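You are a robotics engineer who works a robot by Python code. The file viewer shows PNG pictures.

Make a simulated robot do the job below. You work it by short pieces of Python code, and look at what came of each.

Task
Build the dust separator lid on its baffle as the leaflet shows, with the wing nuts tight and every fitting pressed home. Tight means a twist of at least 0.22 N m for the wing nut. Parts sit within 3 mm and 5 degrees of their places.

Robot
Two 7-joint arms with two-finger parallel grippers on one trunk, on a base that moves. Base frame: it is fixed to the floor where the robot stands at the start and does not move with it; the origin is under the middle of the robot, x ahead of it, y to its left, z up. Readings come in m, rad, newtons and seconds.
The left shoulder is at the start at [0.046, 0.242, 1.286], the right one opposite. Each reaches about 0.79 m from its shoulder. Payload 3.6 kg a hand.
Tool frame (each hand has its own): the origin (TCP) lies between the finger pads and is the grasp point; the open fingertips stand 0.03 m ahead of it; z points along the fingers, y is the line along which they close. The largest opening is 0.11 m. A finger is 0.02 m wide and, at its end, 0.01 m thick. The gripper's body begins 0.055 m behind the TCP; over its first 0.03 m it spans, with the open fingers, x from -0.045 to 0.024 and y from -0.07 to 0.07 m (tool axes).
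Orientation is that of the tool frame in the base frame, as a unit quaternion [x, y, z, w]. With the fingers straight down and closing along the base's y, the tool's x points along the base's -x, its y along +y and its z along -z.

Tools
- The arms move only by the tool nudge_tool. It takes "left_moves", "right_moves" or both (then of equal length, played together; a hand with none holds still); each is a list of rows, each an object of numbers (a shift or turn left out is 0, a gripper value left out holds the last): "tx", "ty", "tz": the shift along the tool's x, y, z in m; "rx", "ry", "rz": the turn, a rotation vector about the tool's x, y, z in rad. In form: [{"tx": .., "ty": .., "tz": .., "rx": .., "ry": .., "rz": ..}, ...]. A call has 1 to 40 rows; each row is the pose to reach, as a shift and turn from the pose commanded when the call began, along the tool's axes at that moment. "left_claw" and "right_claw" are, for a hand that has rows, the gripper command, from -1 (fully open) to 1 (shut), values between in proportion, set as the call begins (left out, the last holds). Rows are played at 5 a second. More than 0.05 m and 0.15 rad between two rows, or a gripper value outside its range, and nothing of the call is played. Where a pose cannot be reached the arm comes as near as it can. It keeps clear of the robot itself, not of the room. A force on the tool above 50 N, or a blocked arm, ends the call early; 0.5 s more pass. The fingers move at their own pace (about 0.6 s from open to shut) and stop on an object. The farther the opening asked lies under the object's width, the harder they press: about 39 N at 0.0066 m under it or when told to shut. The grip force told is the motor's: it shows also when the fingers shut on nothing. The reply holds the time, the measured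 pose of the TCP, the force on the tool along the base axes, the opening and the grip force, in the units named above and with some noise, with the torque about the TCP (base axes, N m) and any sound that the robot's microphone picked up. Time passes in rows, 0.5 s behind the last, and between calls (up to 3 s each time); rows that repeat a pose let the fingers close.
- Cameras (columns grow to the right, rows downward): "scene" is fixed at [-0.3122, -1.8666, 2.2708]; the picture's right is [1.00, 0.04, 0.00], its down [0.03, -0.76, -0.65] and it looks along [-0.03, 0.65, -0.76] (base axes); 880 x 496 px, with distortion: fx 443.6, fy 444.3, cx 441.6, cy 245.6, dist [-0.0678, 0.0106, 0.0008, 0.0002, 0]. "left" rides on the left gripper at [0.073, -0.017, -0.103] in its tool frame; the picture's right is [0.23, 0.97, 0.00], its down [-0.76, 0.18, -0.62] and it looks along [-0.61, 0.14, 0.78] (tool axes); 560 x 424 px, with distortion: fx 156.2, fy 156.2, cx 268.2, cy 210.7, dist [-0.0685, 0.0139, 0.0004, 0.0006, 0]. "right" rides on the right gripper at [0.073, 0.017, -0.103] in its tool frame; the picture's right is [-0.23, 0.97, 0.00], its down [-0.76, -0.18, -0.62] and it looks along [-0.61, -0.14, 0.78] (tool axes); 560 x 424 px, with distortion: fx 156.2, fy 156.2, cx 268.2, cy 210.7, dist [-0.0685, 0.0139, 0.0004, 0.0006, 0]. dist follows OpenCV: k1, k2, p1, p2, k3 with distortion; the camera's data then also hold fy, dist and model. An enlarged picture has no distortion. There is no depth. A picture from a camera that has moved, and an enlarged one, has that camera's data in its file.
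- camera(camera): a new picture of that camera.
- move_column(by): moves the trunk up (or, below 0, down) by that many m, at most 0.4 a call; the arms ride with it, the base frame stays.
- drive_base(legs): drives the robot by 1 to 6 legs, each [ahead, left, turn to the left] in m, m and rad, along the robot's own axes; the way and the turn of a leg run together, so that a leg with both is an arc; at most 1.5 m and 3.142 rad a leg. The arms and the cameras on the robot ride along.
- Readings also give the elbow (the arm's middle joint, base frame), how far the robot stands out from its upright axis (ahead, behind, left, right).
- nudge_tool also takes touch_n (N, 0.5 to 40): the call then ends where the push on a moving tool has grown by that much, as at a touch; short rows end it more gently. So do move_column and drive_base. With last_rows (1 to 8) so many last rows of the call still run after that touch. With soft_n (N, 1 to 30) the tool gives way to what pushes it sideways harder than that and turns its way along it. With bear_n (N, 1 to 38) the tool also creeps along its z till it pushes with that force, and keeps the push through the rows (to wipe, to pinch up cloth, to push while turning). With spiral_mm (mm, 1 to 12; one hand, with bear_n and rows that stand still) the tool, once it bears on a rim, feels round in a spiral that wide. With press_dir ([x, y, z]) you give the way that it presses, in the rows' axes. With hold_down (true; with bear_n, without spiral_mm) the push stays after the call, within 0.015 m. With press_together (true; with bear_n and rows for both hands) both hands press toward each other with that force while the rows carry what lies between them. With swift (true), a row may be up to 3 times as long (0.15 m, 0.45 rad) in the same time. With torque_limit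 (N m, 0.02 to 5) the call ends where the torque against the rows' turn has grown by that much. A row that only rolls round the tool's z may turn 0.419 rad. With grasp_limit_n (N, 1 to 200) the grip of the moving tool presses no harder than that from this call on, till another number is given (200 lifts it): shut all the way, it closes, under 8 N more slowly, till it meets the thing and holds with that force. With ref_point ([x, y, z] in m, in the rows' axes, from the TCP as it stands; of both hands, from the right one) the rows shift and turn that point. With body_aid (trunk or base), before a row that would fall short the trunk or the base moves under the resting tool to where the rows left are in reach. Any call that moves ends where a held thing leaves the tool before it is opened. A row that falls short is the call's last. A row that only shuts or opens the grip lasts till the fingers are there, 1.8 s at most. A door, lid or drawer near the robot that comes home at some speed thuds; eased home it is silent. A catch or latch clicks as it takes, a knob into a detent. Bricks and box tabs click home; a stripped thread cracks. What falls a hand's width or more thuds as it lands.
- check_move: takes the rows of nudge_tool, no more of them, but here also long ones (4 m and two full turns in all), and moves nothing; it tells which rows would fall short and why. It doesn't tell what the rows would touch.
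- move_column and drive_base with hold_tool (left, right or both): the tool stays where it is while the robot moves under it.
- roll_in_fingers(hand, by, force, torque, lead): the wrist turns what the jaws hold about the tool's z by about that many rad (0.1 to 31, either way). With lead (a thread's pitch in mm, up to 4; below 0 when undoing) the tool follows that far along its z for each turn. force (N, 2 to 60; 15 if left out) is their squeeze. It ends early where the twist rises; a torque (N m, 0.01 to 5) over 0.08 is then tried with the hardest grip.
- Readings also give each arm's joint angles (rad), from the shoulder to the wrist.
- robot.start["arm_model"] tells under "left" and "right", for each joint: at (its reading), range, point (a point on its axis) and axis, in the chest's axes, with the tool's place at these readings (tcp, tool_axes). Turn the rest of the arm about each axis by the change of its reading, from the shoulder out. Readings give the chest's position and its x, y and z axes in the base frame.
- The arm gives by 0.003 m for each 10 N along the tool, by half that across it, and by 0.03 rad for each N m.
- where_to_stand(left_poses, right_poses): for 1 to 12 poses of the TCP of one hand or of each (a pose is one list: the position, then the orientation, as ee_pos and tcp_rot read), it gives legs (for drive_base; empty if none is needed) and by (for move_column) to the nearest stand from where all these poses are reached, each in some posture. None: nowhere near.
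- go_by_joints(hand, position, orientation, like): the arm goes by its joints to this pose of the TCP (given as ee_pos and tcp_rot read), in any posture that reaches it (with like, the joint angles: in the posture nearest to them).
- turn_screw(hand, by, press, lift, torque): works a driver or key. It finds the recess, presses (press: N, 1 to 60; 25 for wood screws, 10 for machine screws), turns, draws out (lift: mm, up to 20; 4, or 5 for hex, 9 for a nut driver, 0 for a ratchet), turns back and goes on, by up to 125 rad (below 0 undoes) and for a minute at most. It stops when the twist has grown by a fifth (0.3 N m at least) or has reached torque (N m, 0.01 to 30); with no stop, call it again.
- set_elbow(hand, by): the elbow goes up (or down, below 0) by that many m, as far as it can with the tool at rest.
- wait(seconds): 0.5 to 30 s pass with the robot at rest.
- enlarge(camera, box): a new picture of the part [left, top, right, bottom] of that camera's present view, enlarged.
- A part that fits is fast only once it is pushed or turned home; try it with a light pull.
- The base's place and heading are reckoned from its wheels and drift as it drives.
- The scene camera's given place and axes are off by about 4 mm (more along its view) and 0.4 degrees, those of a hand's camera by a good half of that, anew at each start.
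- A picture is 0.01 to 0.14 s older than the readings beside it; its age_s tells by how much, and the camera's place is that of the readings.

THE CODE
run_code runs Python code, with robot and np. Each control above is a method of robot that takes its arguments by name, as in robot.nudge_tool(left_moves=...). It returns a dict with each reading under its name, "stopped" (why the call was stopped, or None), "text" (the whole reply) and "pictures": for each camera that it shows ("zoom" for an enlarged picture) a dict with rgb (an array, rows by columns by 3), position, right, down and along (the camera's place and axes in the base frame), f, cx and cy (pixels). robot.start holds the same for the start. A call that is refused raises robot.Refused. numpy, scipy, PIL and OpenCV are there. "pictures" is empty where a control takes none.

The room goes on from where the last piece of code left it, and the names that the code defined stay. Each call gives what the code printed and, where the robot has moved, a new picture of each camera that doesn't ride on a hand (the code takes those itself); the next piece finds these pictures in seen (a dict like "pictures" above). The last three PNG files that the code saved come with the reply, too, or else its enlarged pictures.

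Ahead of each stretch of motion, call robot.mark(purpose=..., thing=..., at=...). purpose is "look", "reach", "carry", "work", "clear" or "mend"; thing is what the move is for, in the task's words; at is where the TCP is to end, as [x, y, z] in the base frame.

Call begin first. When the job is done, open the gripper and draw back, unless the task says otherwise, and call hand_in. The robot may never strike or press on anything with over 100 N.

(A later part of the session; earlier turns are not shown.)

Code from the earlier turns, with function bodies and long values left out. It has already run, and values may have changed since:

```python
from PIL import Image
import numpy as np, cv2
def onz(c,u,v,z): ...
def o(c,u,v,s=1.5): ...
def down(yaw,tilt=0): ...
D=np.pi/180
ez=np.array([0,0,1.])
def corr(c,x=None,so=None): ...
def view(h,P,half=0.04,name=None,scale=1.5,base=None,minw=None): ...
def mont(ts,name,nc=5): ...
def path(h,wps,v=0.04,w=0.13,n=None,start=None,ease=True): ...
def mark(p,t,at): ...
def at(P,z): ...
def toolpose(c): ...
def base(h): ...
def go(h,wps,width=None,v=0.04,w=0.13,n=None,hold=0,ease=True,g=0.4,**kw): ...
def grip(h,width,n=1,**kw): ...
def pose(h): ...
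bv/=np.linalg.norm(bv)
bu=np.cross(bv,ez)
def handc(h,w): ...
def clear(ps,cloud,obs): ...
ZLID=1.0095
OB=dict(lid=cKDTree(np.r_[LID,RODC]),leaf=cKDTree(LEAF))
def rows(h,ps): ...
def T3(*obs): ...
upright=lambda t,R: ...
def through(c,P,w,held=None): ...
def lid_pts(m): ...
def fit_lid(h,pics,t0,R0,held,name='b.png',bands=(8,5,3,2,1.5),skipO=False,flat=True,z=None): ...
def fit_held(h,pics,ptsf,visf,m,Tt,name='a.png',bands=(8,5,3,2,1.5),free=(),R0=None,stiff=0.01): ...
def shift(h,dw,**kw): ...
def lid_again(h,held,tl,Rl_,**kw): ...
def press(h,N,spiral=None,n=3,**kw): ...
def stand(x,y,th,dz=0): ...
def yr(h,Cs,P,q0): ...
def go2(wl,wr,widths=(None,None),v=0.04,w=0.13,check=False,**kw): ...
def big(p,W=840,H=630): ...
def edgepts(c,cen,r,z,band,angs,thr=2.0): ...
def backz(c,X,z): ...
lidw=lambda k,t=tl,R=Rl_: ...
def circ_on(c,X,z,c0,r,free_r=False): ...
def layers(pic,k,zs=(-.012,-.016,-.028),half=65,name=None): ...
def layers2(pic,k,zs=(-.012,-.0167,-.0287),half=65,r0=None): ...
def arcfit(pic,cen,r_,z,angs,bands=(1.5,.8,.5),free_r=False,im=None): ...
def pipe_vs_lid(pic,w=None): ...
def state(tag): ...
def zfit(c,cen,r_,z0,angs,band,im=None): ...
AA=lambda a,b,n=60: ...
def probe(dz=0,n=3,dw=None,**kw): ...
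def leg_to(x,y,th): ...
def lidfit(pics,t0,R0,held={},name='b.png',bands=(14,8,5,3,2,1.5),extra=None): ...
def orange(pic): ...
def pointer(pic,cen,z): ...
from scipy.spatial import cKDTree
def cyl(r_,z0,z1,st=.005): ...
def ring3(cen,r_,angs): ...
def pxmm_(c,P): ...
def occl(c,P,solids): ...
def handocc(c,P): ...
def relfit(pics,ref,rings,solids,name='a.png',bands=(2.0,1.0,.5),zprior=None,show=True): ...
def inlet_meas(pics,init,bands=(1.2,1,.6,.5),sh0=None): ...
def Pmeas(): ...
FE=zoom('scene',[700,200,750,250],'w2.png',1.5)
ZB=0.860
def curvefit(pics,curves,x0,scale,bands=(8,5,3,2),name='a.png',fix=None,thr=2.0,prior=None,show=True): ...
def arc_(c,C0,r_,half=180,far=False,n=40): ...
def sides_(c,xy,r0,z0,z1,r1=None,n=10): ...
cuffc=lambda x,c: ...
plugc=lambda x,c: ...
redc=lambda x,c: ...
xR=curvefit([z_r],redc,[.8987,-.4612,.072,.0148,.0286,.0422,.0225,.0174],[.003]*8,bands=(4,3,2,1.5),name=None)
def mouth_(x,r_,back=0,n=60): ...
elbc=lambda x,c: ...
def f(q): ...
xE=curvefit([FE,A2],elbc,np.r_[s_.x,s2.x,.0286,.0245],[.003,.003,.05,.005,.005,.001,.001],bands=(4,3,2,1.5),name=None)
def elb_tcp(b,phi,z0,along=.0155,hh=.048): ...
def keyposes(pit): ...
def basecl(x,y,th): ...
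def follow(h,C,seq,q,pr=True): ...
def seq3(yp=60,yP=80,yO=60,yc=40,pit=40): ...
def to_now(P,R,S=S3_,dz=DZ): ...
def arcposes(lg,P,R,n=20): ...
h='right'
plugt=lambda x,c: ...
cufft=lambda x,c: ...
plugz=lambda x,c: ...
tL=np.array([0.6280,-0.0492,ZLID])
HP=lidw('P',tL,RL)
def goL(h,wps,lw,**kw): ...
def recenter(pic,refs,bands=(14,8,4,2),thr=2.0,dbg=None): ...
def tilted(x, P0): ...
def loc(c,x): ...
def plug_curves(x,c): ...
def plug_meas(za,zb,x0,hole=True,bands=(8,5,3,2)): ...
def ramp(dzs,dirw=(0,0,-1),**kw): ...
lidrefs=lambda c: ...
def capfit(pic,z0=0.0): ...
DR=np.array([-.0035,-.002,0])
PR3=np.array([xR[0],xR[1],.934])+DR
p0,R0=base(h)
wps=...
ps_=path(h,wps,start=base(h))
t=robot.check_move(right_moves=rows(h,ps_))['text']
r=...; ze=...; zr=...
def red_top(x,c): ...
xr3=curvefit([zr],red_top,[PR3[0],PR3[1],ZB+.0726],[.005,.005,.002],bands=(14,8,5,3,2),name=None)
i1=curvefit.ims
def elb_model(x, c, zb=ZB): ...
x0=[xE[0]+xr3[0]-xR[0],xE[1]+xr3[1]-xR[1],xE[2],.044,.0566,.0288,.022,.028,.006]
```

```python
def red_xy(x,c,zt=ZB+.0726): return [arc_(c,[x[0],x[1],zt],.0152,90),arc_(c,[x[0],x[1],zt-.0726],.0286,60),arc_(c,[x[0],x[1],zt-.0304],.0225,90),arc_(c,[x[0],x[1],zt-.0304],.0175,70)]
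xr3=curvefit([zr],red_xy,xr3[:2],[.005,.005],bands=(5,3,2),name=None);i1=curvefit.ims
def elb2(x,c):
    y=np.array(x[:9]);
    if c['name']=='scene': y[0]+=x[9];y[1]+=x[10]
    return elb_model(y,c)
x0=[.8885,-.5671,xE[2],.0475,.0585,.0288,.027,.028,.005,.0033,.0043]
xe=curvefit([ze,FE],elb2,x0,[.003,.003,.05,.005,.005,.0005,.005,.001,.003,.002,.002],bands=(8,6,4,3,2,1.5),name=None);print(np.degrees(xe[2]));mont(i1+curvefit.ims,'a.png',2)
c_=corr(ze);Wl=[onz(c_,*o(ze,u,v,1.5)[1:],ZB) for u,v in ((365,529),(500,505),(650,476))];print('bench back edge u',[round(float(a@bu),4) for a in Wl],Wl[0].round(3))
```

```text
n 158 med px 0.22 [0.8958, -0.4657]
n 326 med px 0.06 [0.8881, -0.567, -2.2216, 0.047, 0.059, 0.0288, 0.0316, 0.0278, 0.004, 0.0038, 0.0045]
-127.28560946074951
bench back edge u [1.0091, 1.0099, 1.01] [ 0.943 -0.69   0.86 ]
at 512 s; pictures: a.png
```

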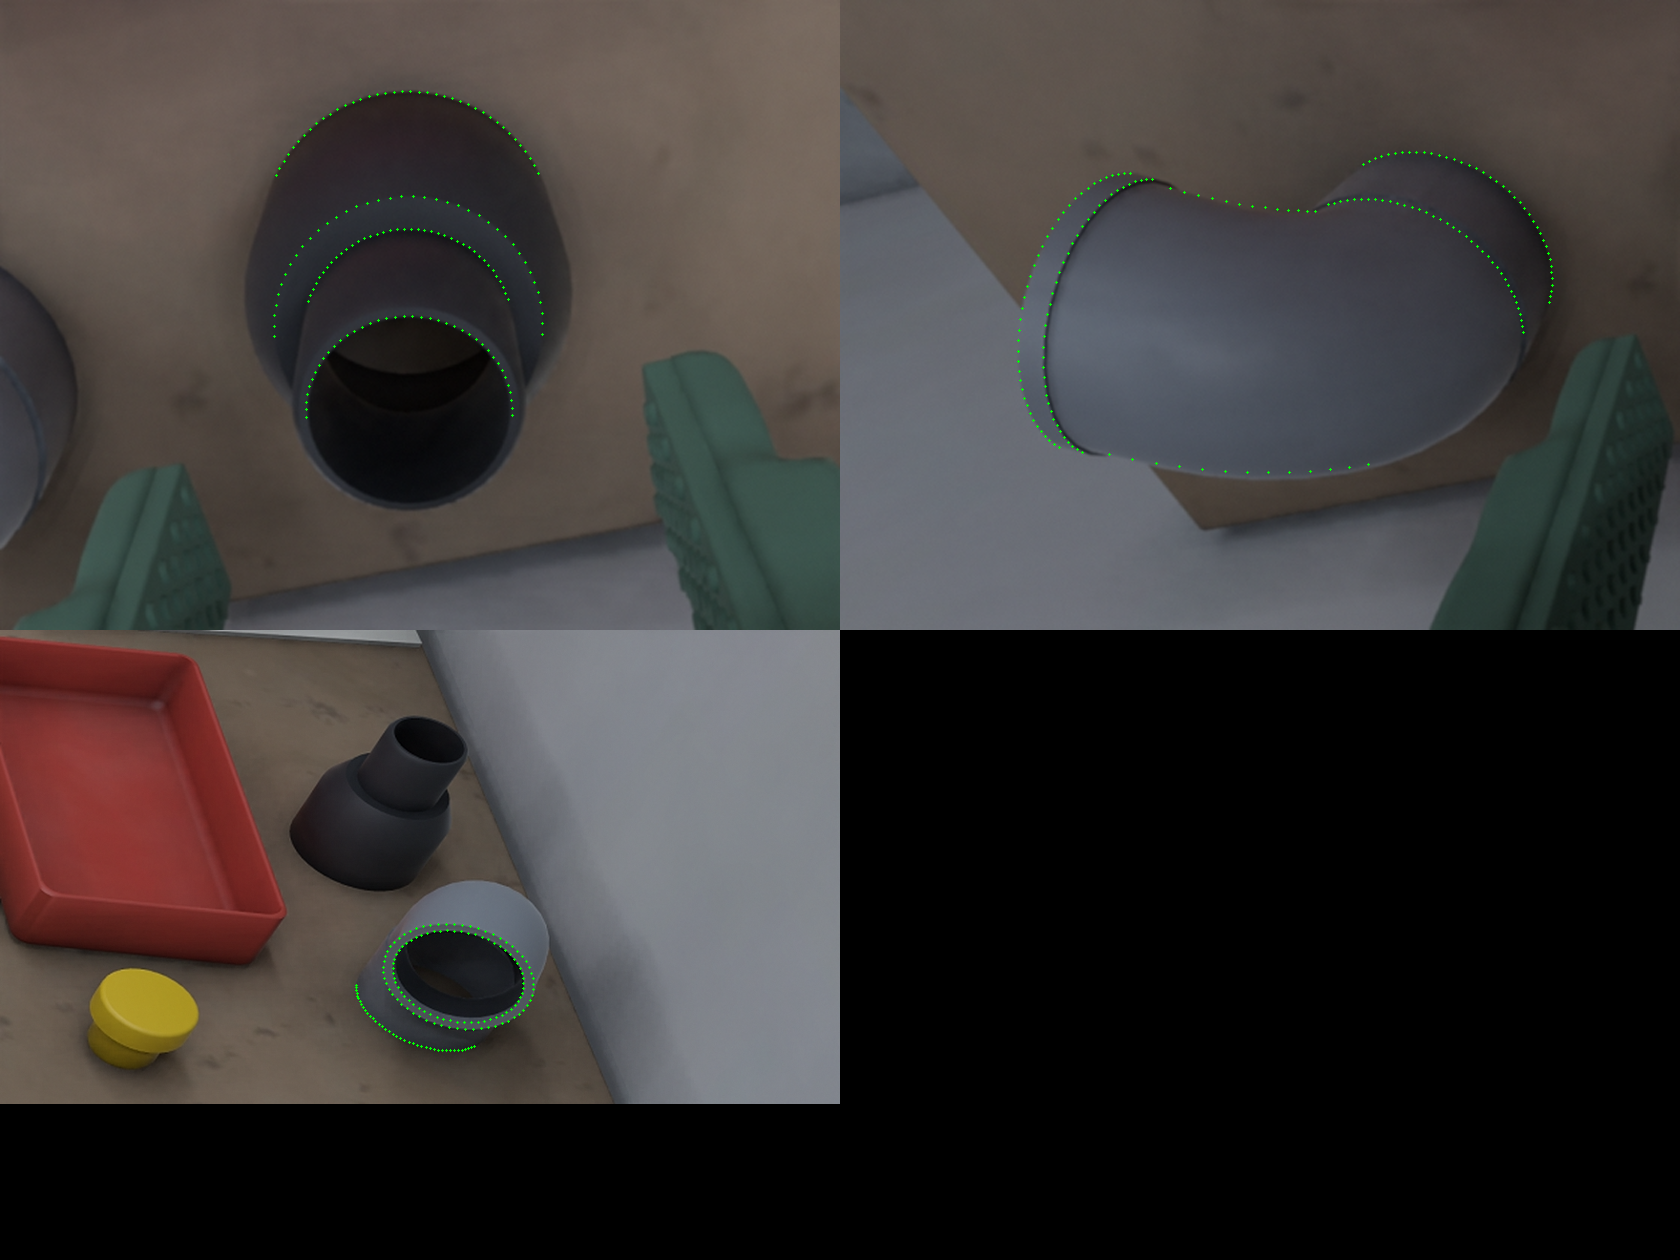

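```python
pc,Rc=toolpose(zr);tgt=base(h)[0]+(np.array([xr3[0],xr3[1],.9345])-pc)
r=go(h,[(at(tgt,.965),down(-6*D)),(tgt,down(-6*D))],v=.02,width=.052)
zr=view(h,at(PR3,.90),.04);pc,Rc=toolpose(zr)
xq=curvefit([zr],red_xy,xr3,[.005,.005],bands=(12,8,5,3,2));print('top in tool',(Rc.T@(np.r_[xq,ZB+.0726]-pc)*1e3).round(1))
```

```text
right t 513.8 p [ 0.8939 -0.4657  0.9321] z [ 0.003 -0.007 -1.   ] yaw -5.9 w 0.0519 grip 0.1 F [-0.7, 0.0, 0.8] M [0.01, 0.0, -0.01] q [ 1.43  0.74 -1.63  0.87  2.03 -1.55  1.03]
n 126 med px 0.28 [0.8941, -0.4653]
top in tool [-0.2  0.4 -1.4]
at 514 s; pictures: scene, a.png
```

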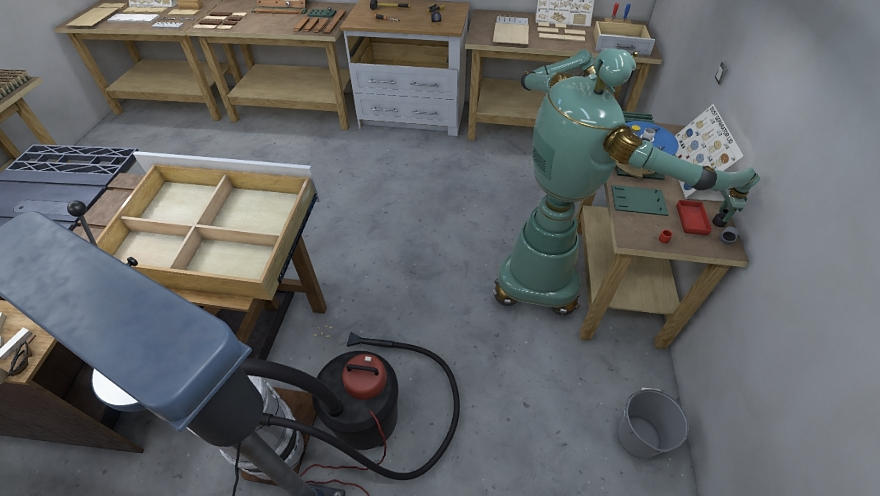

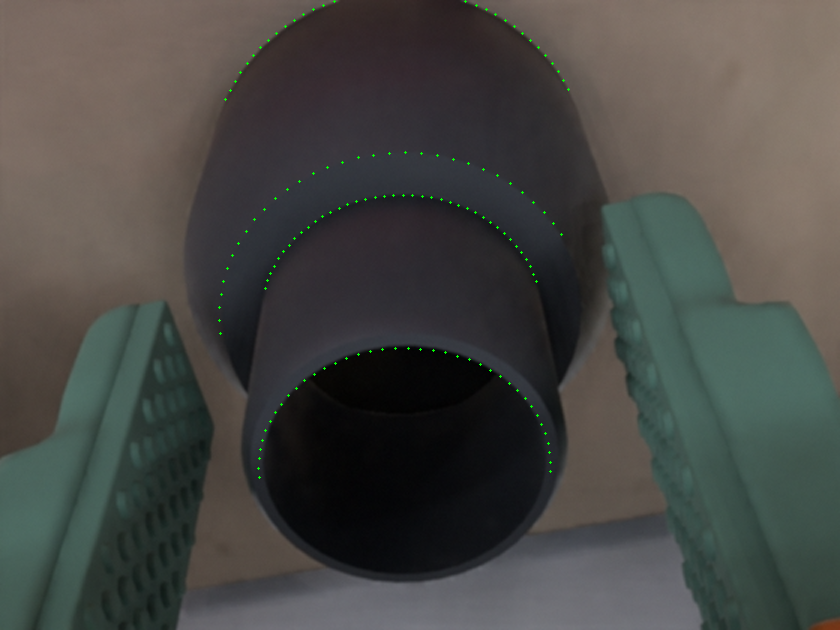

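```python
r=shift(h,[0,0,.003],n=1,hold=1)
r=grip(h,0.0,n=2)
zr=view(h,at(PR3,.895),.045);pc,Rc=toolpose(zr)
xq=curvefit([zr],red_xy,xq,[.005,.005],bands=(12,8,5,3,2));TRd=Rc.T@(np.r_[xq,ZB+.0726]-pc);print('top in tool',(TRd*1e3).round(1))
```

```text
right t 515.2 p [ 0.8947 -0.4655  0.9356] z [ 0.003 -0.006 -1.   ] yaw -6.0 w 0.0519 grip 0.0 F [-0.6, 0.3, 0.6] M [0.01, 0.01, 0.02] q [ 1.44  0.74 -1.63  0.88  2.03 -1.56  1.04]
right t 515.9 p [ 0.8946 -0.466   0.9356] z [ 0.002 -0.006 -1.   ] yaw -5.9 w 0.0337 grip 38.7 F [0.7, -1.3, -0.1] M [-0.01, 0.0, -0.01] q [ 1.44  0.74 -1.63  0.87  2.03 -1.56  1.04]
n 121 med px 0.27 [0.8934, -0.4668]
top in tool [ 0.  -0.1  2.6]
at 516 s; pictures: scene, a.png
```

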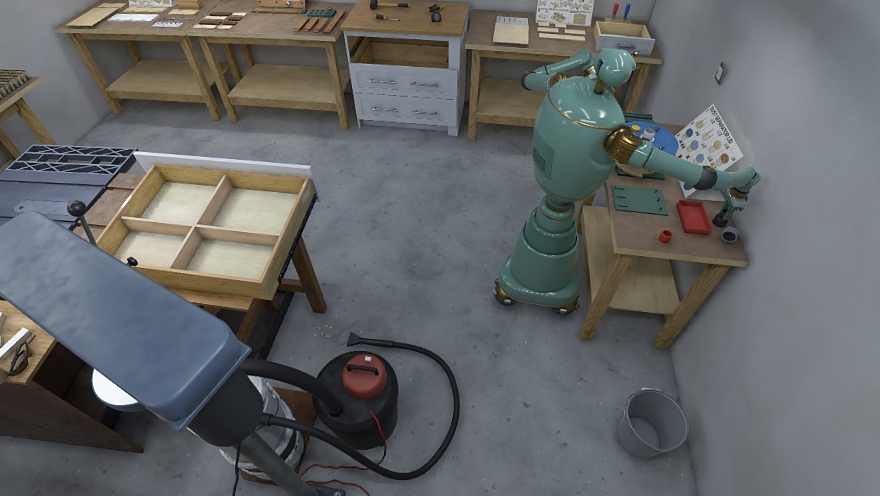

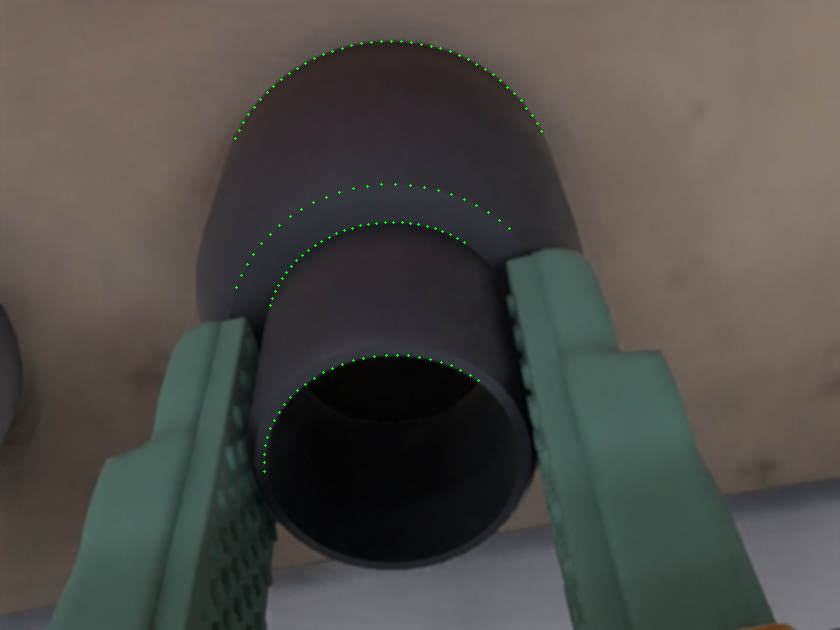

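```python
OB['plug']=cKDTree(cyl(.021,0,.012)+HP)
RO=down(42*D);PE=at(tL+[.002,-.001,0],1.143);p0,R0=base(h)
wps=[(at(p0,.985)+[-.002,0,0],R0),(np.array([.845,-.445,1.07]),down(0)),(np.array([.73,-.28,1.155]),down(20*D)),(np.array([.645,-.085,1.168]),down(38*D)),(PE,RO)]
ps_=path(h,wps,start=base(h));print(len(ps_),clear(ps_,np.r_[cyl(.029,.035,.0755),handc(h,.034)],OB));t=robot.check_move(right_moves=rows(h,ps_))['text'];print(t)
if t.startswith('every row'):
    mark('carry','black reducer',at(tL,1.10))
    r=go(h,wps)
    za=view('left',at(tL,1.06),0.055,'w1.png');zb=view('right',at(tL,1.05),0.06,'w2.png')
```

```text
17 {'lid': 0.012, 'leaf': 0.054, 'rack': 0.227, 'white': 0.013, 'nuts': 0.054, 'inlet': 0.04, 'wall': 0.028, 'plug': 0.059}
every row is in reach
right t 519.8 p [ 0.629  -0.0501  1.1435] z [-0.002  0.    -1.   ] yaw 41.8 w 0.0337 grip 38.9 F [0.6, 0.1, -0.7] M [0.05, 0.01, 0.03] q [ 1.88 -0.   -1.63  1.3   2.42 -1.92  1.52]
at 520 s; pictures: scene, w1.png, w2.png
```

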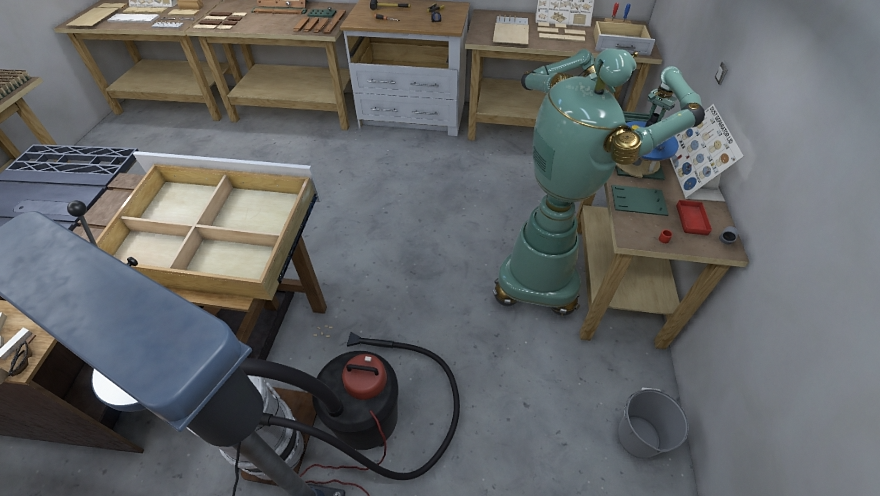

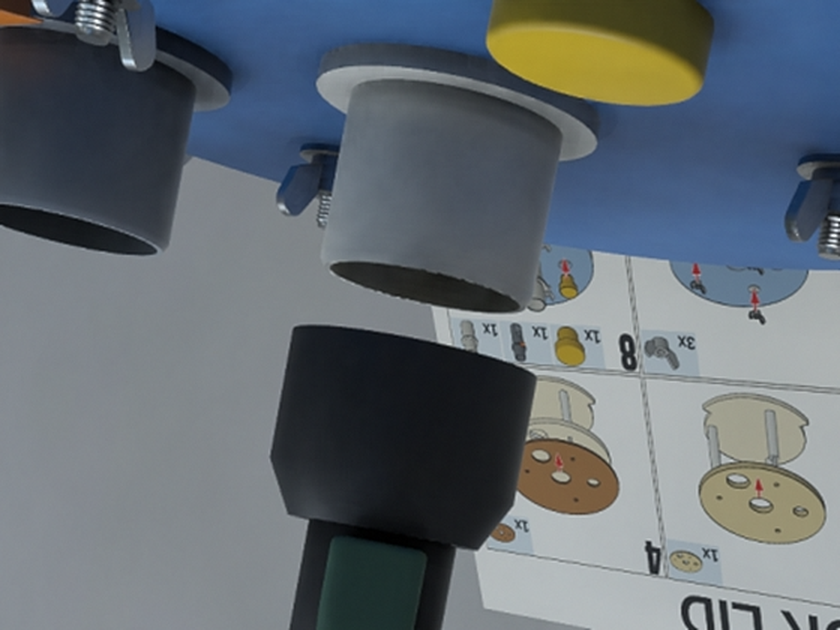

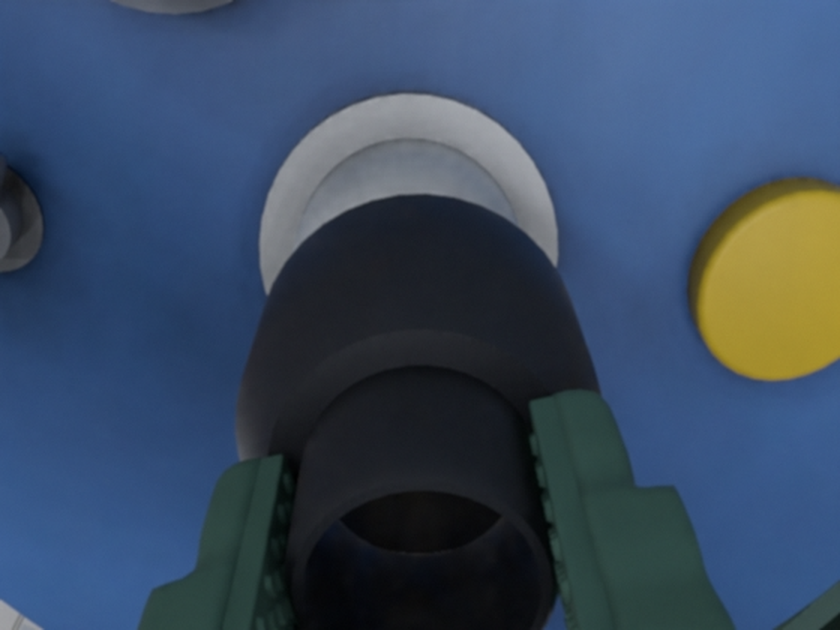

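```python
ZT=ZLID+.045
def piperefs(C0):
    def f(c):
        if c['name']=='left': return sides_(c,C0[:2],.025,ZLID+.012,ZLID+.041,n=14)+[arc_(c,at(C0,ZT),.0225,70),arc_(c,at(C0,ZLID+.005),.033,60)[:14]]
        return [arc_(c,at(C0,ZLID+.005),.033,85),arc_(c,at(C0,ZLID+.005),.025,60)]
    return f
def red_curves(x,c):
    l=loc(c,x)
    if c['name']=='left': L=sides_(l,[0,0],.0286,.003,.026)+[arc_(l,[0,0,0],.0286,75)]+sides_(l,[0,0],.0175,.046,.062)
    else: L=[arc_(l,[0,0,0],.0286,55),arc_(l,[0,0,.0422],.0225,60),arc_(l,[0,0,.0422],.0175,60),arc_(l,[0,0,.0726],.0152,70)]
    return [tilted(x,P) for P in L]
def red_meas(za,zb,x0,bands=(8,5,3,2)):
    a=recenter(za,piperefs(tL),bands=(10,6,3,2));b=recenter(zb,piperefs(tL),bands=(10,6,3,2))
    x=curvefit([a,b],red_curves,x0,[.005,.005,.005,.05,.05],bands=bands);print('bottom - pipe top mm',((x[:3]-at(tL,ZT))*1e3).round(2),'lean deg',np.degrees(x[3:]).round(2));return x
xrd=red_meas(za,zb,np.r_[at(tL,ZT+.0135),0,0])
```

```text
recenter left [-2.  -5.7] n 82 med 0.23
 recenter right [-7.5 -3.2] n 80 med 0.01
n 189 med px 0.21 [0.6278, -0.0482, 1.0699, 0.0073, -0.0103]
bottom - pipe top mm [-0.15  1.02 15.36] lean deg [ 0.42 -0.59]
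at 520 s; pictures: a.png
```

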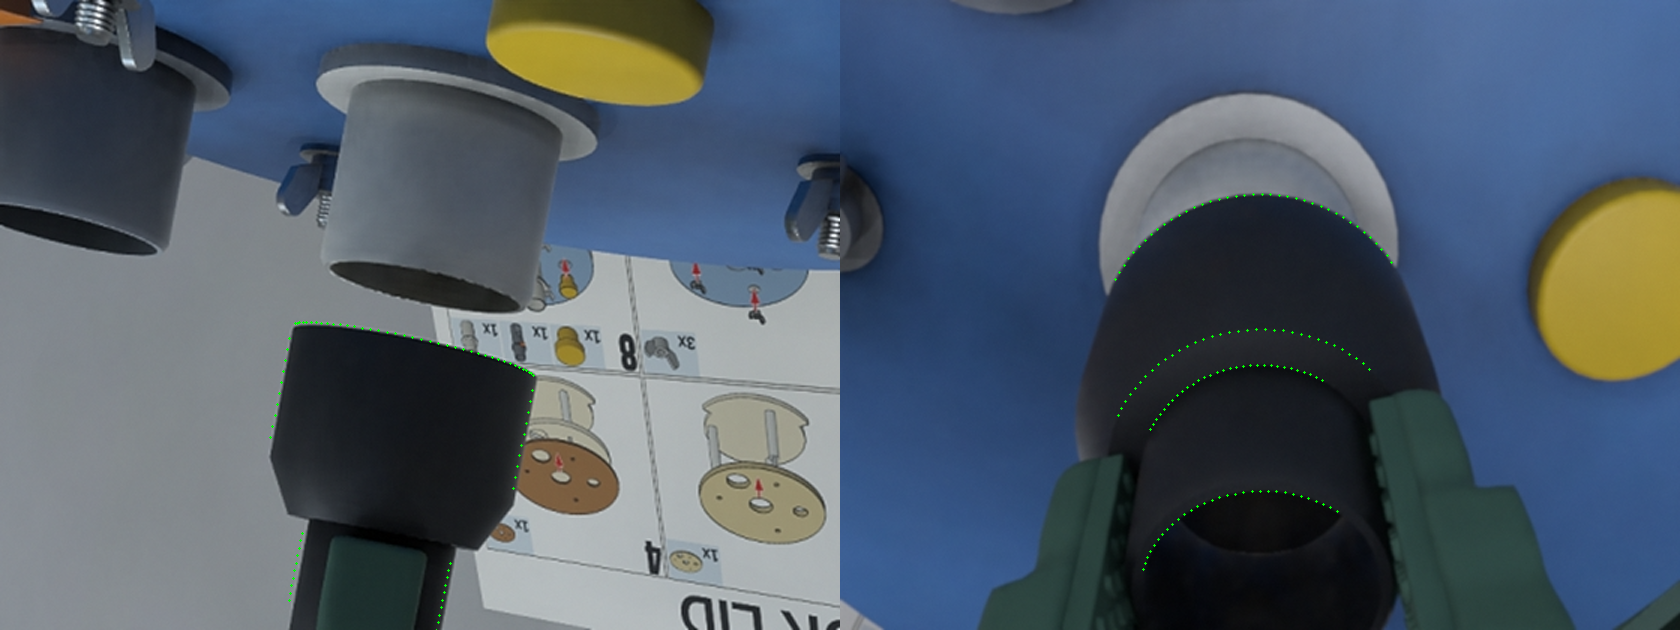

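```python
def lateral(pic,C0,curves,z0,free_lean=True,bands=(8,5,3,2),show=False,lean0=0):
    c=corr(pic);v=c['position']-C0;n=np.array([-v[1],v[0],0]);n/=np.linalg.norm(n)
    f=lambda x,c:curves(np.r_[at(C0,x[1])+x[0]*n,x[2]*n[:2]],c)
    x=curvefit([pic],f,[0,z0,lean0],[.005,.005,.05 if free_lean else 1e-9],bands=bands,name=None,show=show);return x,n
def wp_curves(x,c):
    l=loc(c,x)
    if c['name']=='left': L=sides_(l,[0,0],.025,-.035,-.004,n=16)+[arc_(l,[0,0,0],.0225,70),arc_(l,[0,0,-.04],.033,60)[:14]]
    else: L=[arc_(l,[0,0,-.04],.033,85),arc_(l,[0,0,-.04],.025,60)]
    return [tilted(x,P) for P in L]
def pairlat(za,zb,C0,ref,part,zref,zpart,name='a.png'):
    A=[];b=[];bl=[];ims=[]
    for pic in (za,zb):
        fl=pic['name']=='left';xa,n=lateral(pic,C0,ref,zref,fl,show=True);im1=curvefit.ims[0];xb,n=lateral(pic,C0,part,zpart,fl,show=True);ims.append(np.maximum(im1,curvefit.ims[0]))
        print(pic['name'],'dir %.0f'%np.degrees(np.arctan2(n[1],n[0])),'offset %.2f mm'%((xb[0]-xa[0])*1e3),'dz %.2f'%((xb[1]-xa[1])*1e3),'lean %.2f (ref %.2f)'%(np.degrees(xb[2]-xa[2]),np.degrees(xa[2])));A.append(n[:2]);b.append(xb[0]-xa[0]);bl.append(xb[1]-xa[1])
    d=np.linalg.solve(np.array(A),b);print('xy offset mm',(d*1e3).round(2));mont(ims,name,2);return d,bl[0]
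d_,gap=pairlat(za,zb,tL,wp_curves,red_curves,ZT,ZT+.0145)
```

```text
n 86 med px 0.23 [0.001, 1.0528, -0.0065]
n 78 med px 0.24 [0.0002, 1.0685, -0.0119]
left dir -138 offset -0.80 mm dz 15.62 lean -0.31 (ref -0.37)
n 80 med px 0.29 [0.0023, 1.0489, -0.0]
n 128 med px 0.22 [0.0012, 1.0691, -0.0]
right dir -58 offset -1.08 mm dz 20.21 lean -0.00 (ref -0.00)
xy offset mm [-0.03  1.25]
at 520 s; pictures: a.png
```

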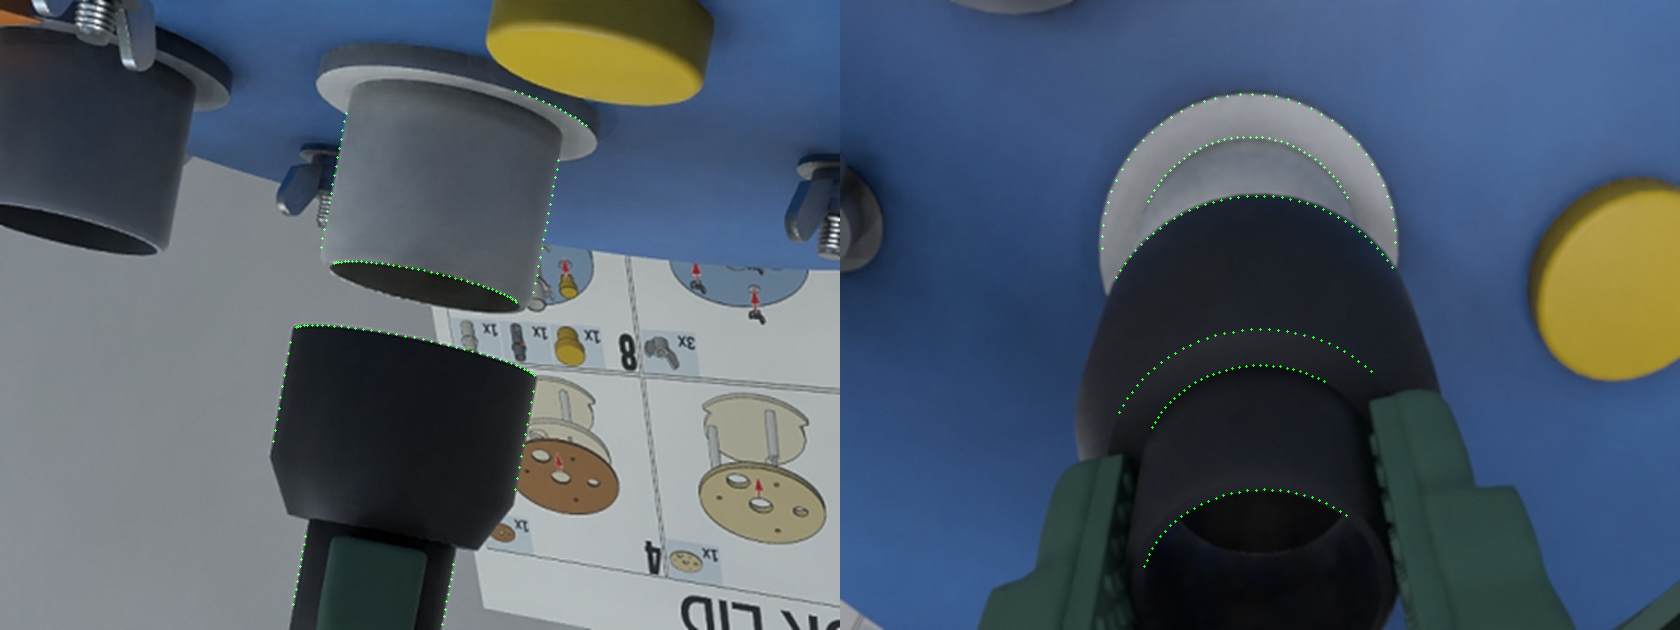

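```python
p0,R0=base(h);q0=p0-np.r_[d_,0]
r=go(h,[(q0+[0,0,-.010],R0),(q0+[0,0,-.039],R0)],v=0.005,touch_n=6);print(r.get('stopped'))
za=view('left',at(tL,1.05),0.055)
def red_height(za):
    xa,n=lateral(za,tL,lambda x,c:[tilted(x,P) for P in sides_(loc(c,x),[0,0],.025,-.037,-.033,n=5)+[arc_(loc(c,x),[0,0,-.04],.033,80)[:18],arc_(loc(c,x),[0,0,-.045],.033,80)[:14]]],ZT,False,show=True);i1=curvefit.ims[0]
    xb,n=lateral(za,tL,red_curves,pose(h)[0][2]-.0752+xa[1]-ZT+.002,True,show=True,bands=(10,6,3,2));Image.fromarray(np.maximum(i1,curvefit.ims[0])).save('a.png')
    print('lateral %.2f'%((xb[0]-xa[0])*1e3),'depth on pipe %.2f mm'%((xa[1]-xb[1])*1e3),'lean %.2f'%np.degrees(xb[2]))
red_height(za)
```

```text
right t 521.9 p [ 0.6294 -0.0506  1.1046] z [ 0.     0.003 -1.   ] yaw 41.8 w 0.0337 grip 39.0 F [0.4, 2.9, 0.0] M [0.14, -0.07, 0.0] q [ 1.81  0.01 -1.65  1.34  2.32 -1.85  1.51]
None
n 36 med px 0.22 [-0.0001, 1.0548, 0.0]
n 78 med px 0.22 [0.0002, 1.0308, -0.0045]
lateral 0.33 depth on pipe 23.94 mm lean -0.26
at 522 s; pictures: scene, a.png
```

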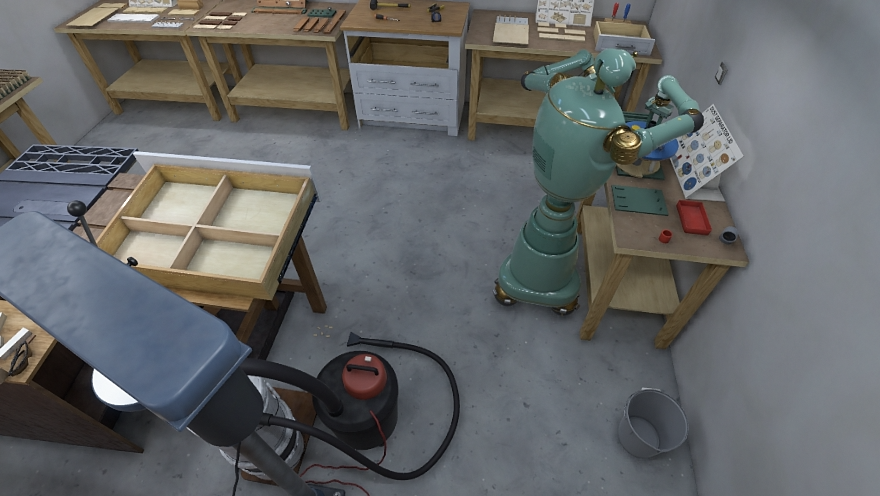

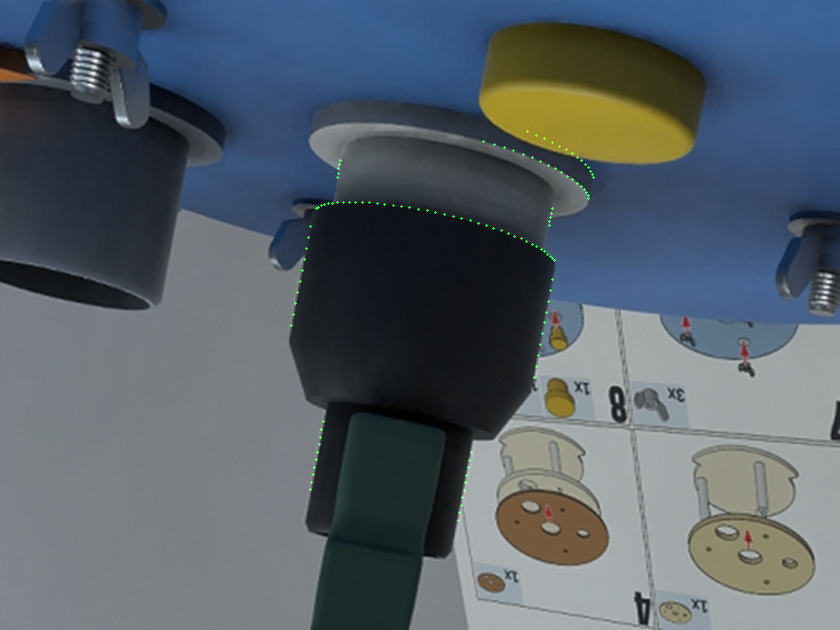

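```python
mark('work','black reducer',at(tL,1.0985))
r=ramp([1.5,3,4,5,6,7,8,10,12,12,12])
za=view('left',at(tL,1.05),0.055);red_height(za)
```

```text
t 524.1 p [0.6299, -0.0512, 1.1021] F [1.27, 2.2, 18.99] [0.4, 1.6, 19.8] M [-0.17, -0.1, -0.01] ['heard: snap, pop'] None
n 36 med px 0.21 [-0.0001, 1.0551, 0.0]
n 80 med px 0.01 [-0.0002, 1.0273, -0.0051]
lateral -0.15 depth on pipe 27.89 mm lean -0.29
at 524 s; pictures: scene, a.png
```

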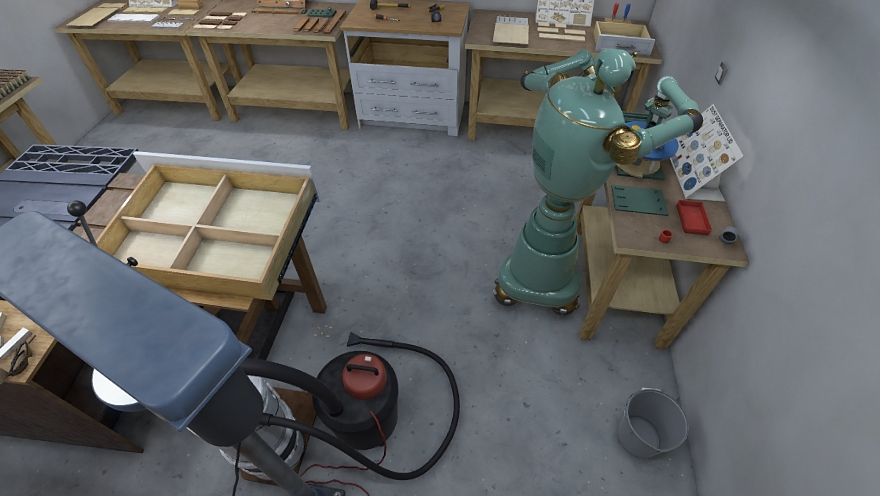

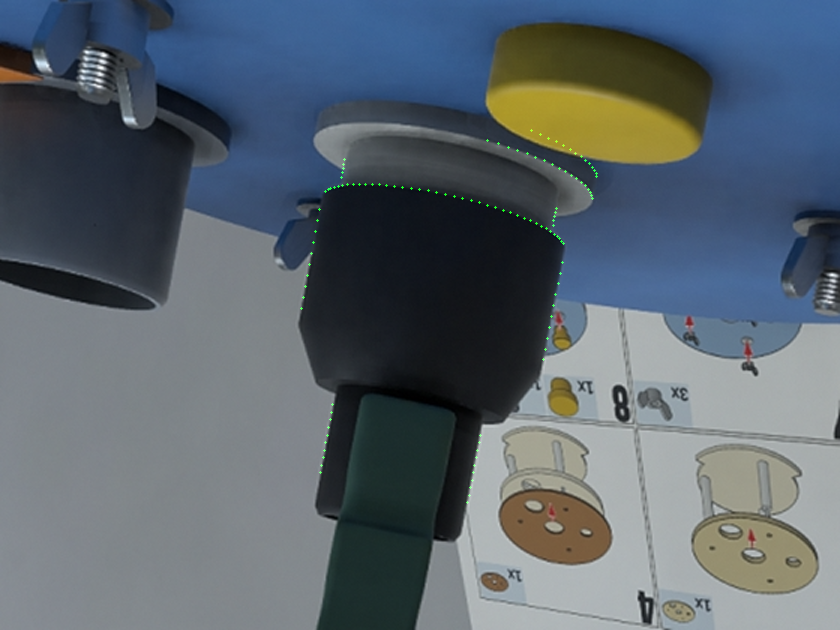

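```python
r=ramp([-2,-4,-5.5,-6.5,-7.3,-8,-8,-8])
za=view('left',at(tL,1.05),0.055);red_height(za)
```

```text
t 525.8 p [0.6301, -0.0516, 1.1022] F [0.89, 1.52, 1.49] [1.7, 0.6, 1.3] M [0.07, -0.17, 0.03] [] None
n 36 med px 0.24 [-0.0001, 1.056, 0.0]
n 80 med px 0.02 [-0.0002, 1.028, -0.0035]
lateral -0.11 depth on pipe 27.92 mm lean -0.20
at 526 s; pictures: scene, a.png
```

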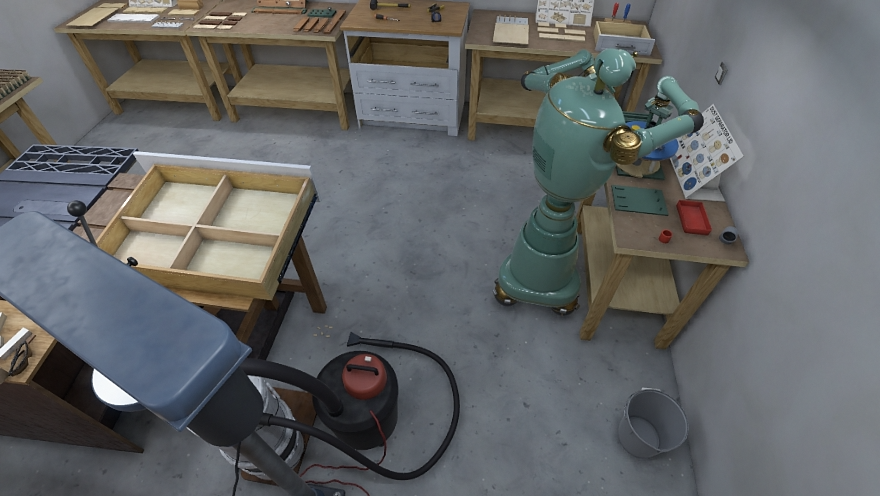

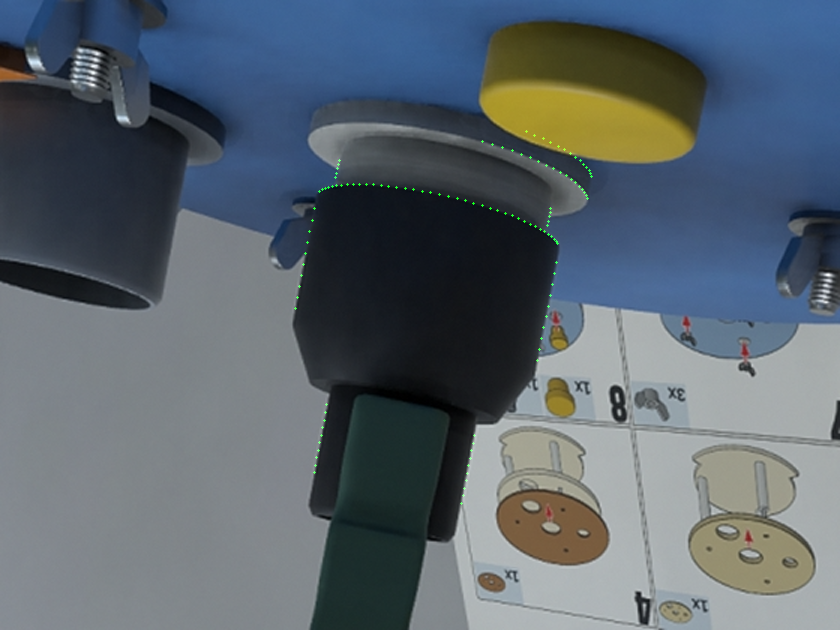

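```python
r=ramp([-1,-2,-2.3,-2.3,-2.3])
za=view('left',at(tL,1.05),0.055);red_height(za)
```

```text
t 526.9 p [0.6306, -0.0515, 1.1022] F [0.21, 1.26, -1.84] [0.4, 2.1, -1.8] M [0.14, -0.08, 0.01] [] None
n 41 med px 0.24 [-0.0001, 1.0571, 0.0]
n 80 med px 0.20 [-0.0002, 1.0292, -0.0045]
lateral -0.12 depth on pipe 27.93 mm lean -0.26
at 527 s; pictures: scene, a.png
```

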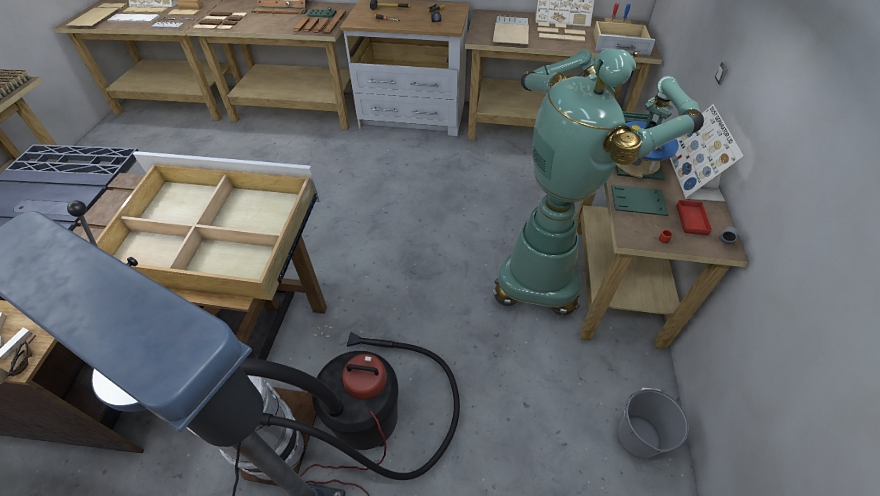

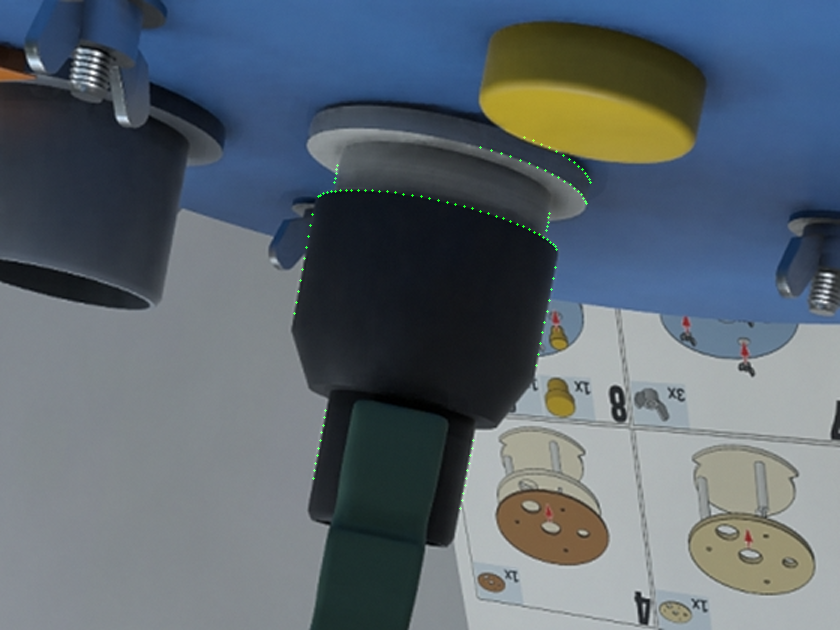

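```python
mark('mend','white outlet pipe',at(tL,1.101))
r=ramp([1,1.8,2.5,3.2,3.8,3.8,3.8])
za=view('left',at(tL,1.05),0.055);red_height(za)
```

```text
t 528.4 p [0.6298, -0.0517, 1.1011] F [-0.09, 1.4, 3.21] [-0.3, 1.2, 3.3] M [0.07, -0.09, -0.01] [] None
n 36 med px 0.24 [-0.0003, 1.0559, 0.0]
n 80 med px 0.09 [-0.0004, 1.028, -0.0043]
lateral -0.05 depth on pipe 27.91 mm lean -0.25
at 528 s; pictures: scene, a.png
```

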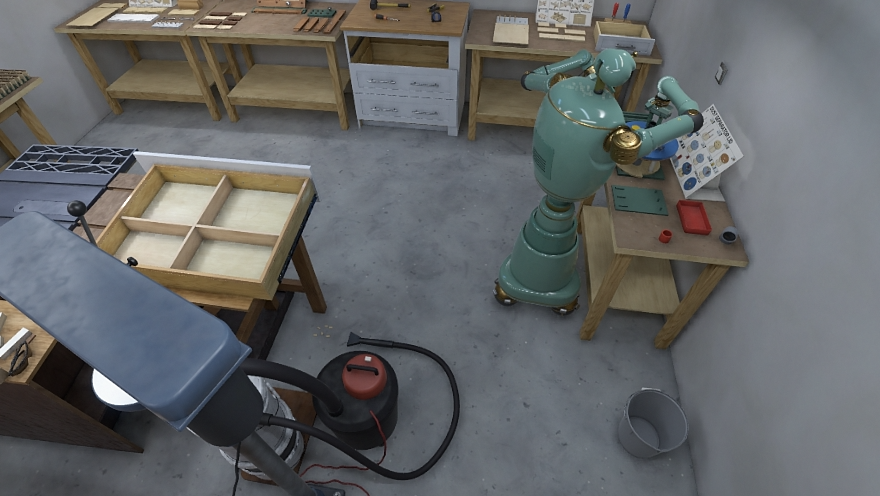

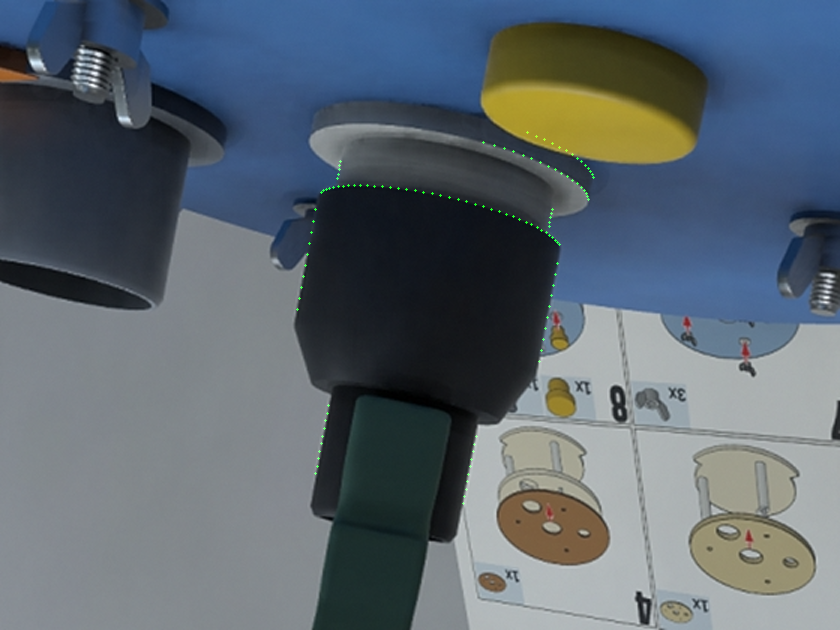

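```python
mark('work','black reducer',at(tL,1.101))
r=ramp([2,5,8,10.5,10.5,10.5,10.5])
za=view('left',at(tL,1.05),0.055);red_height(za)
```

```text
t 529.9 p [0.6295, -0.0514, 1.1009] F [0.56, 1.8, 26.19] [0.6, 1.7, 26.4] M [-0.23, -0.04, -0.05] [] None
n 35 med px 0.23 [-0.0001, 1.0556, -0.0]
n 80 med px 0.25 [-0.0003, 1.0277, -0.0044]
lateral -0.25 depth on pipe 27.88 mm lean -0.25
at 530 s; pictures: scene, a.png
```

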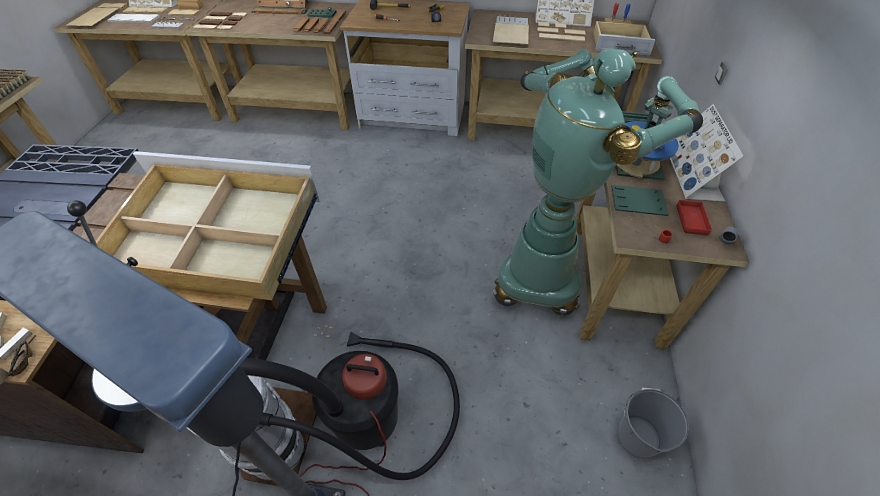

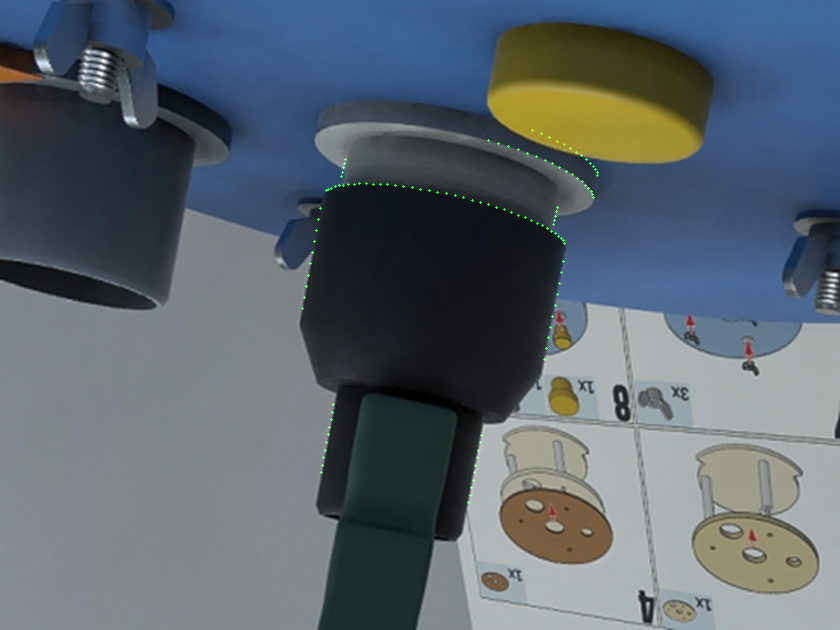

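```python
r=ramp([-3,-6,-8.5,-10,-11,-11.8,-11.8,-11.8])
za=view('left',at(tL,1.05),0.055);red_height(za)
mark('clear','black reducer',at(tL,1.16))
r=grip(h,0.052,n=4)
```

```text
t 531.6 p [0.6295, -0.0516, 1.101] F [1.86, 1.97, 2.81] [1.1, 2.1, 2.7] M [0.08, -0.18, 0.03] [] None
n 35 med px 0.22 [-0.0009, 1.0556, 0.0]
n 80 med px 0.22 [-0.0011, 1.0277, -0.0043]
lateral -0.14 depth on pipe 27.90 mm lean -0.25
right t 533.2 p [ 0.6296 -0.0511  1.1019] z [ 0.003  0.    -1.   ] yaw 41.8 w 0.0517 grip 0.0 F [-0.6, 0.6, -0.4] M [0.01, -0.02, -0.03] q [ 1.81  0.01 -1.66  1.34  2.31 -1.85  1.51]
at 533 s; pictures: scene, a.png
```

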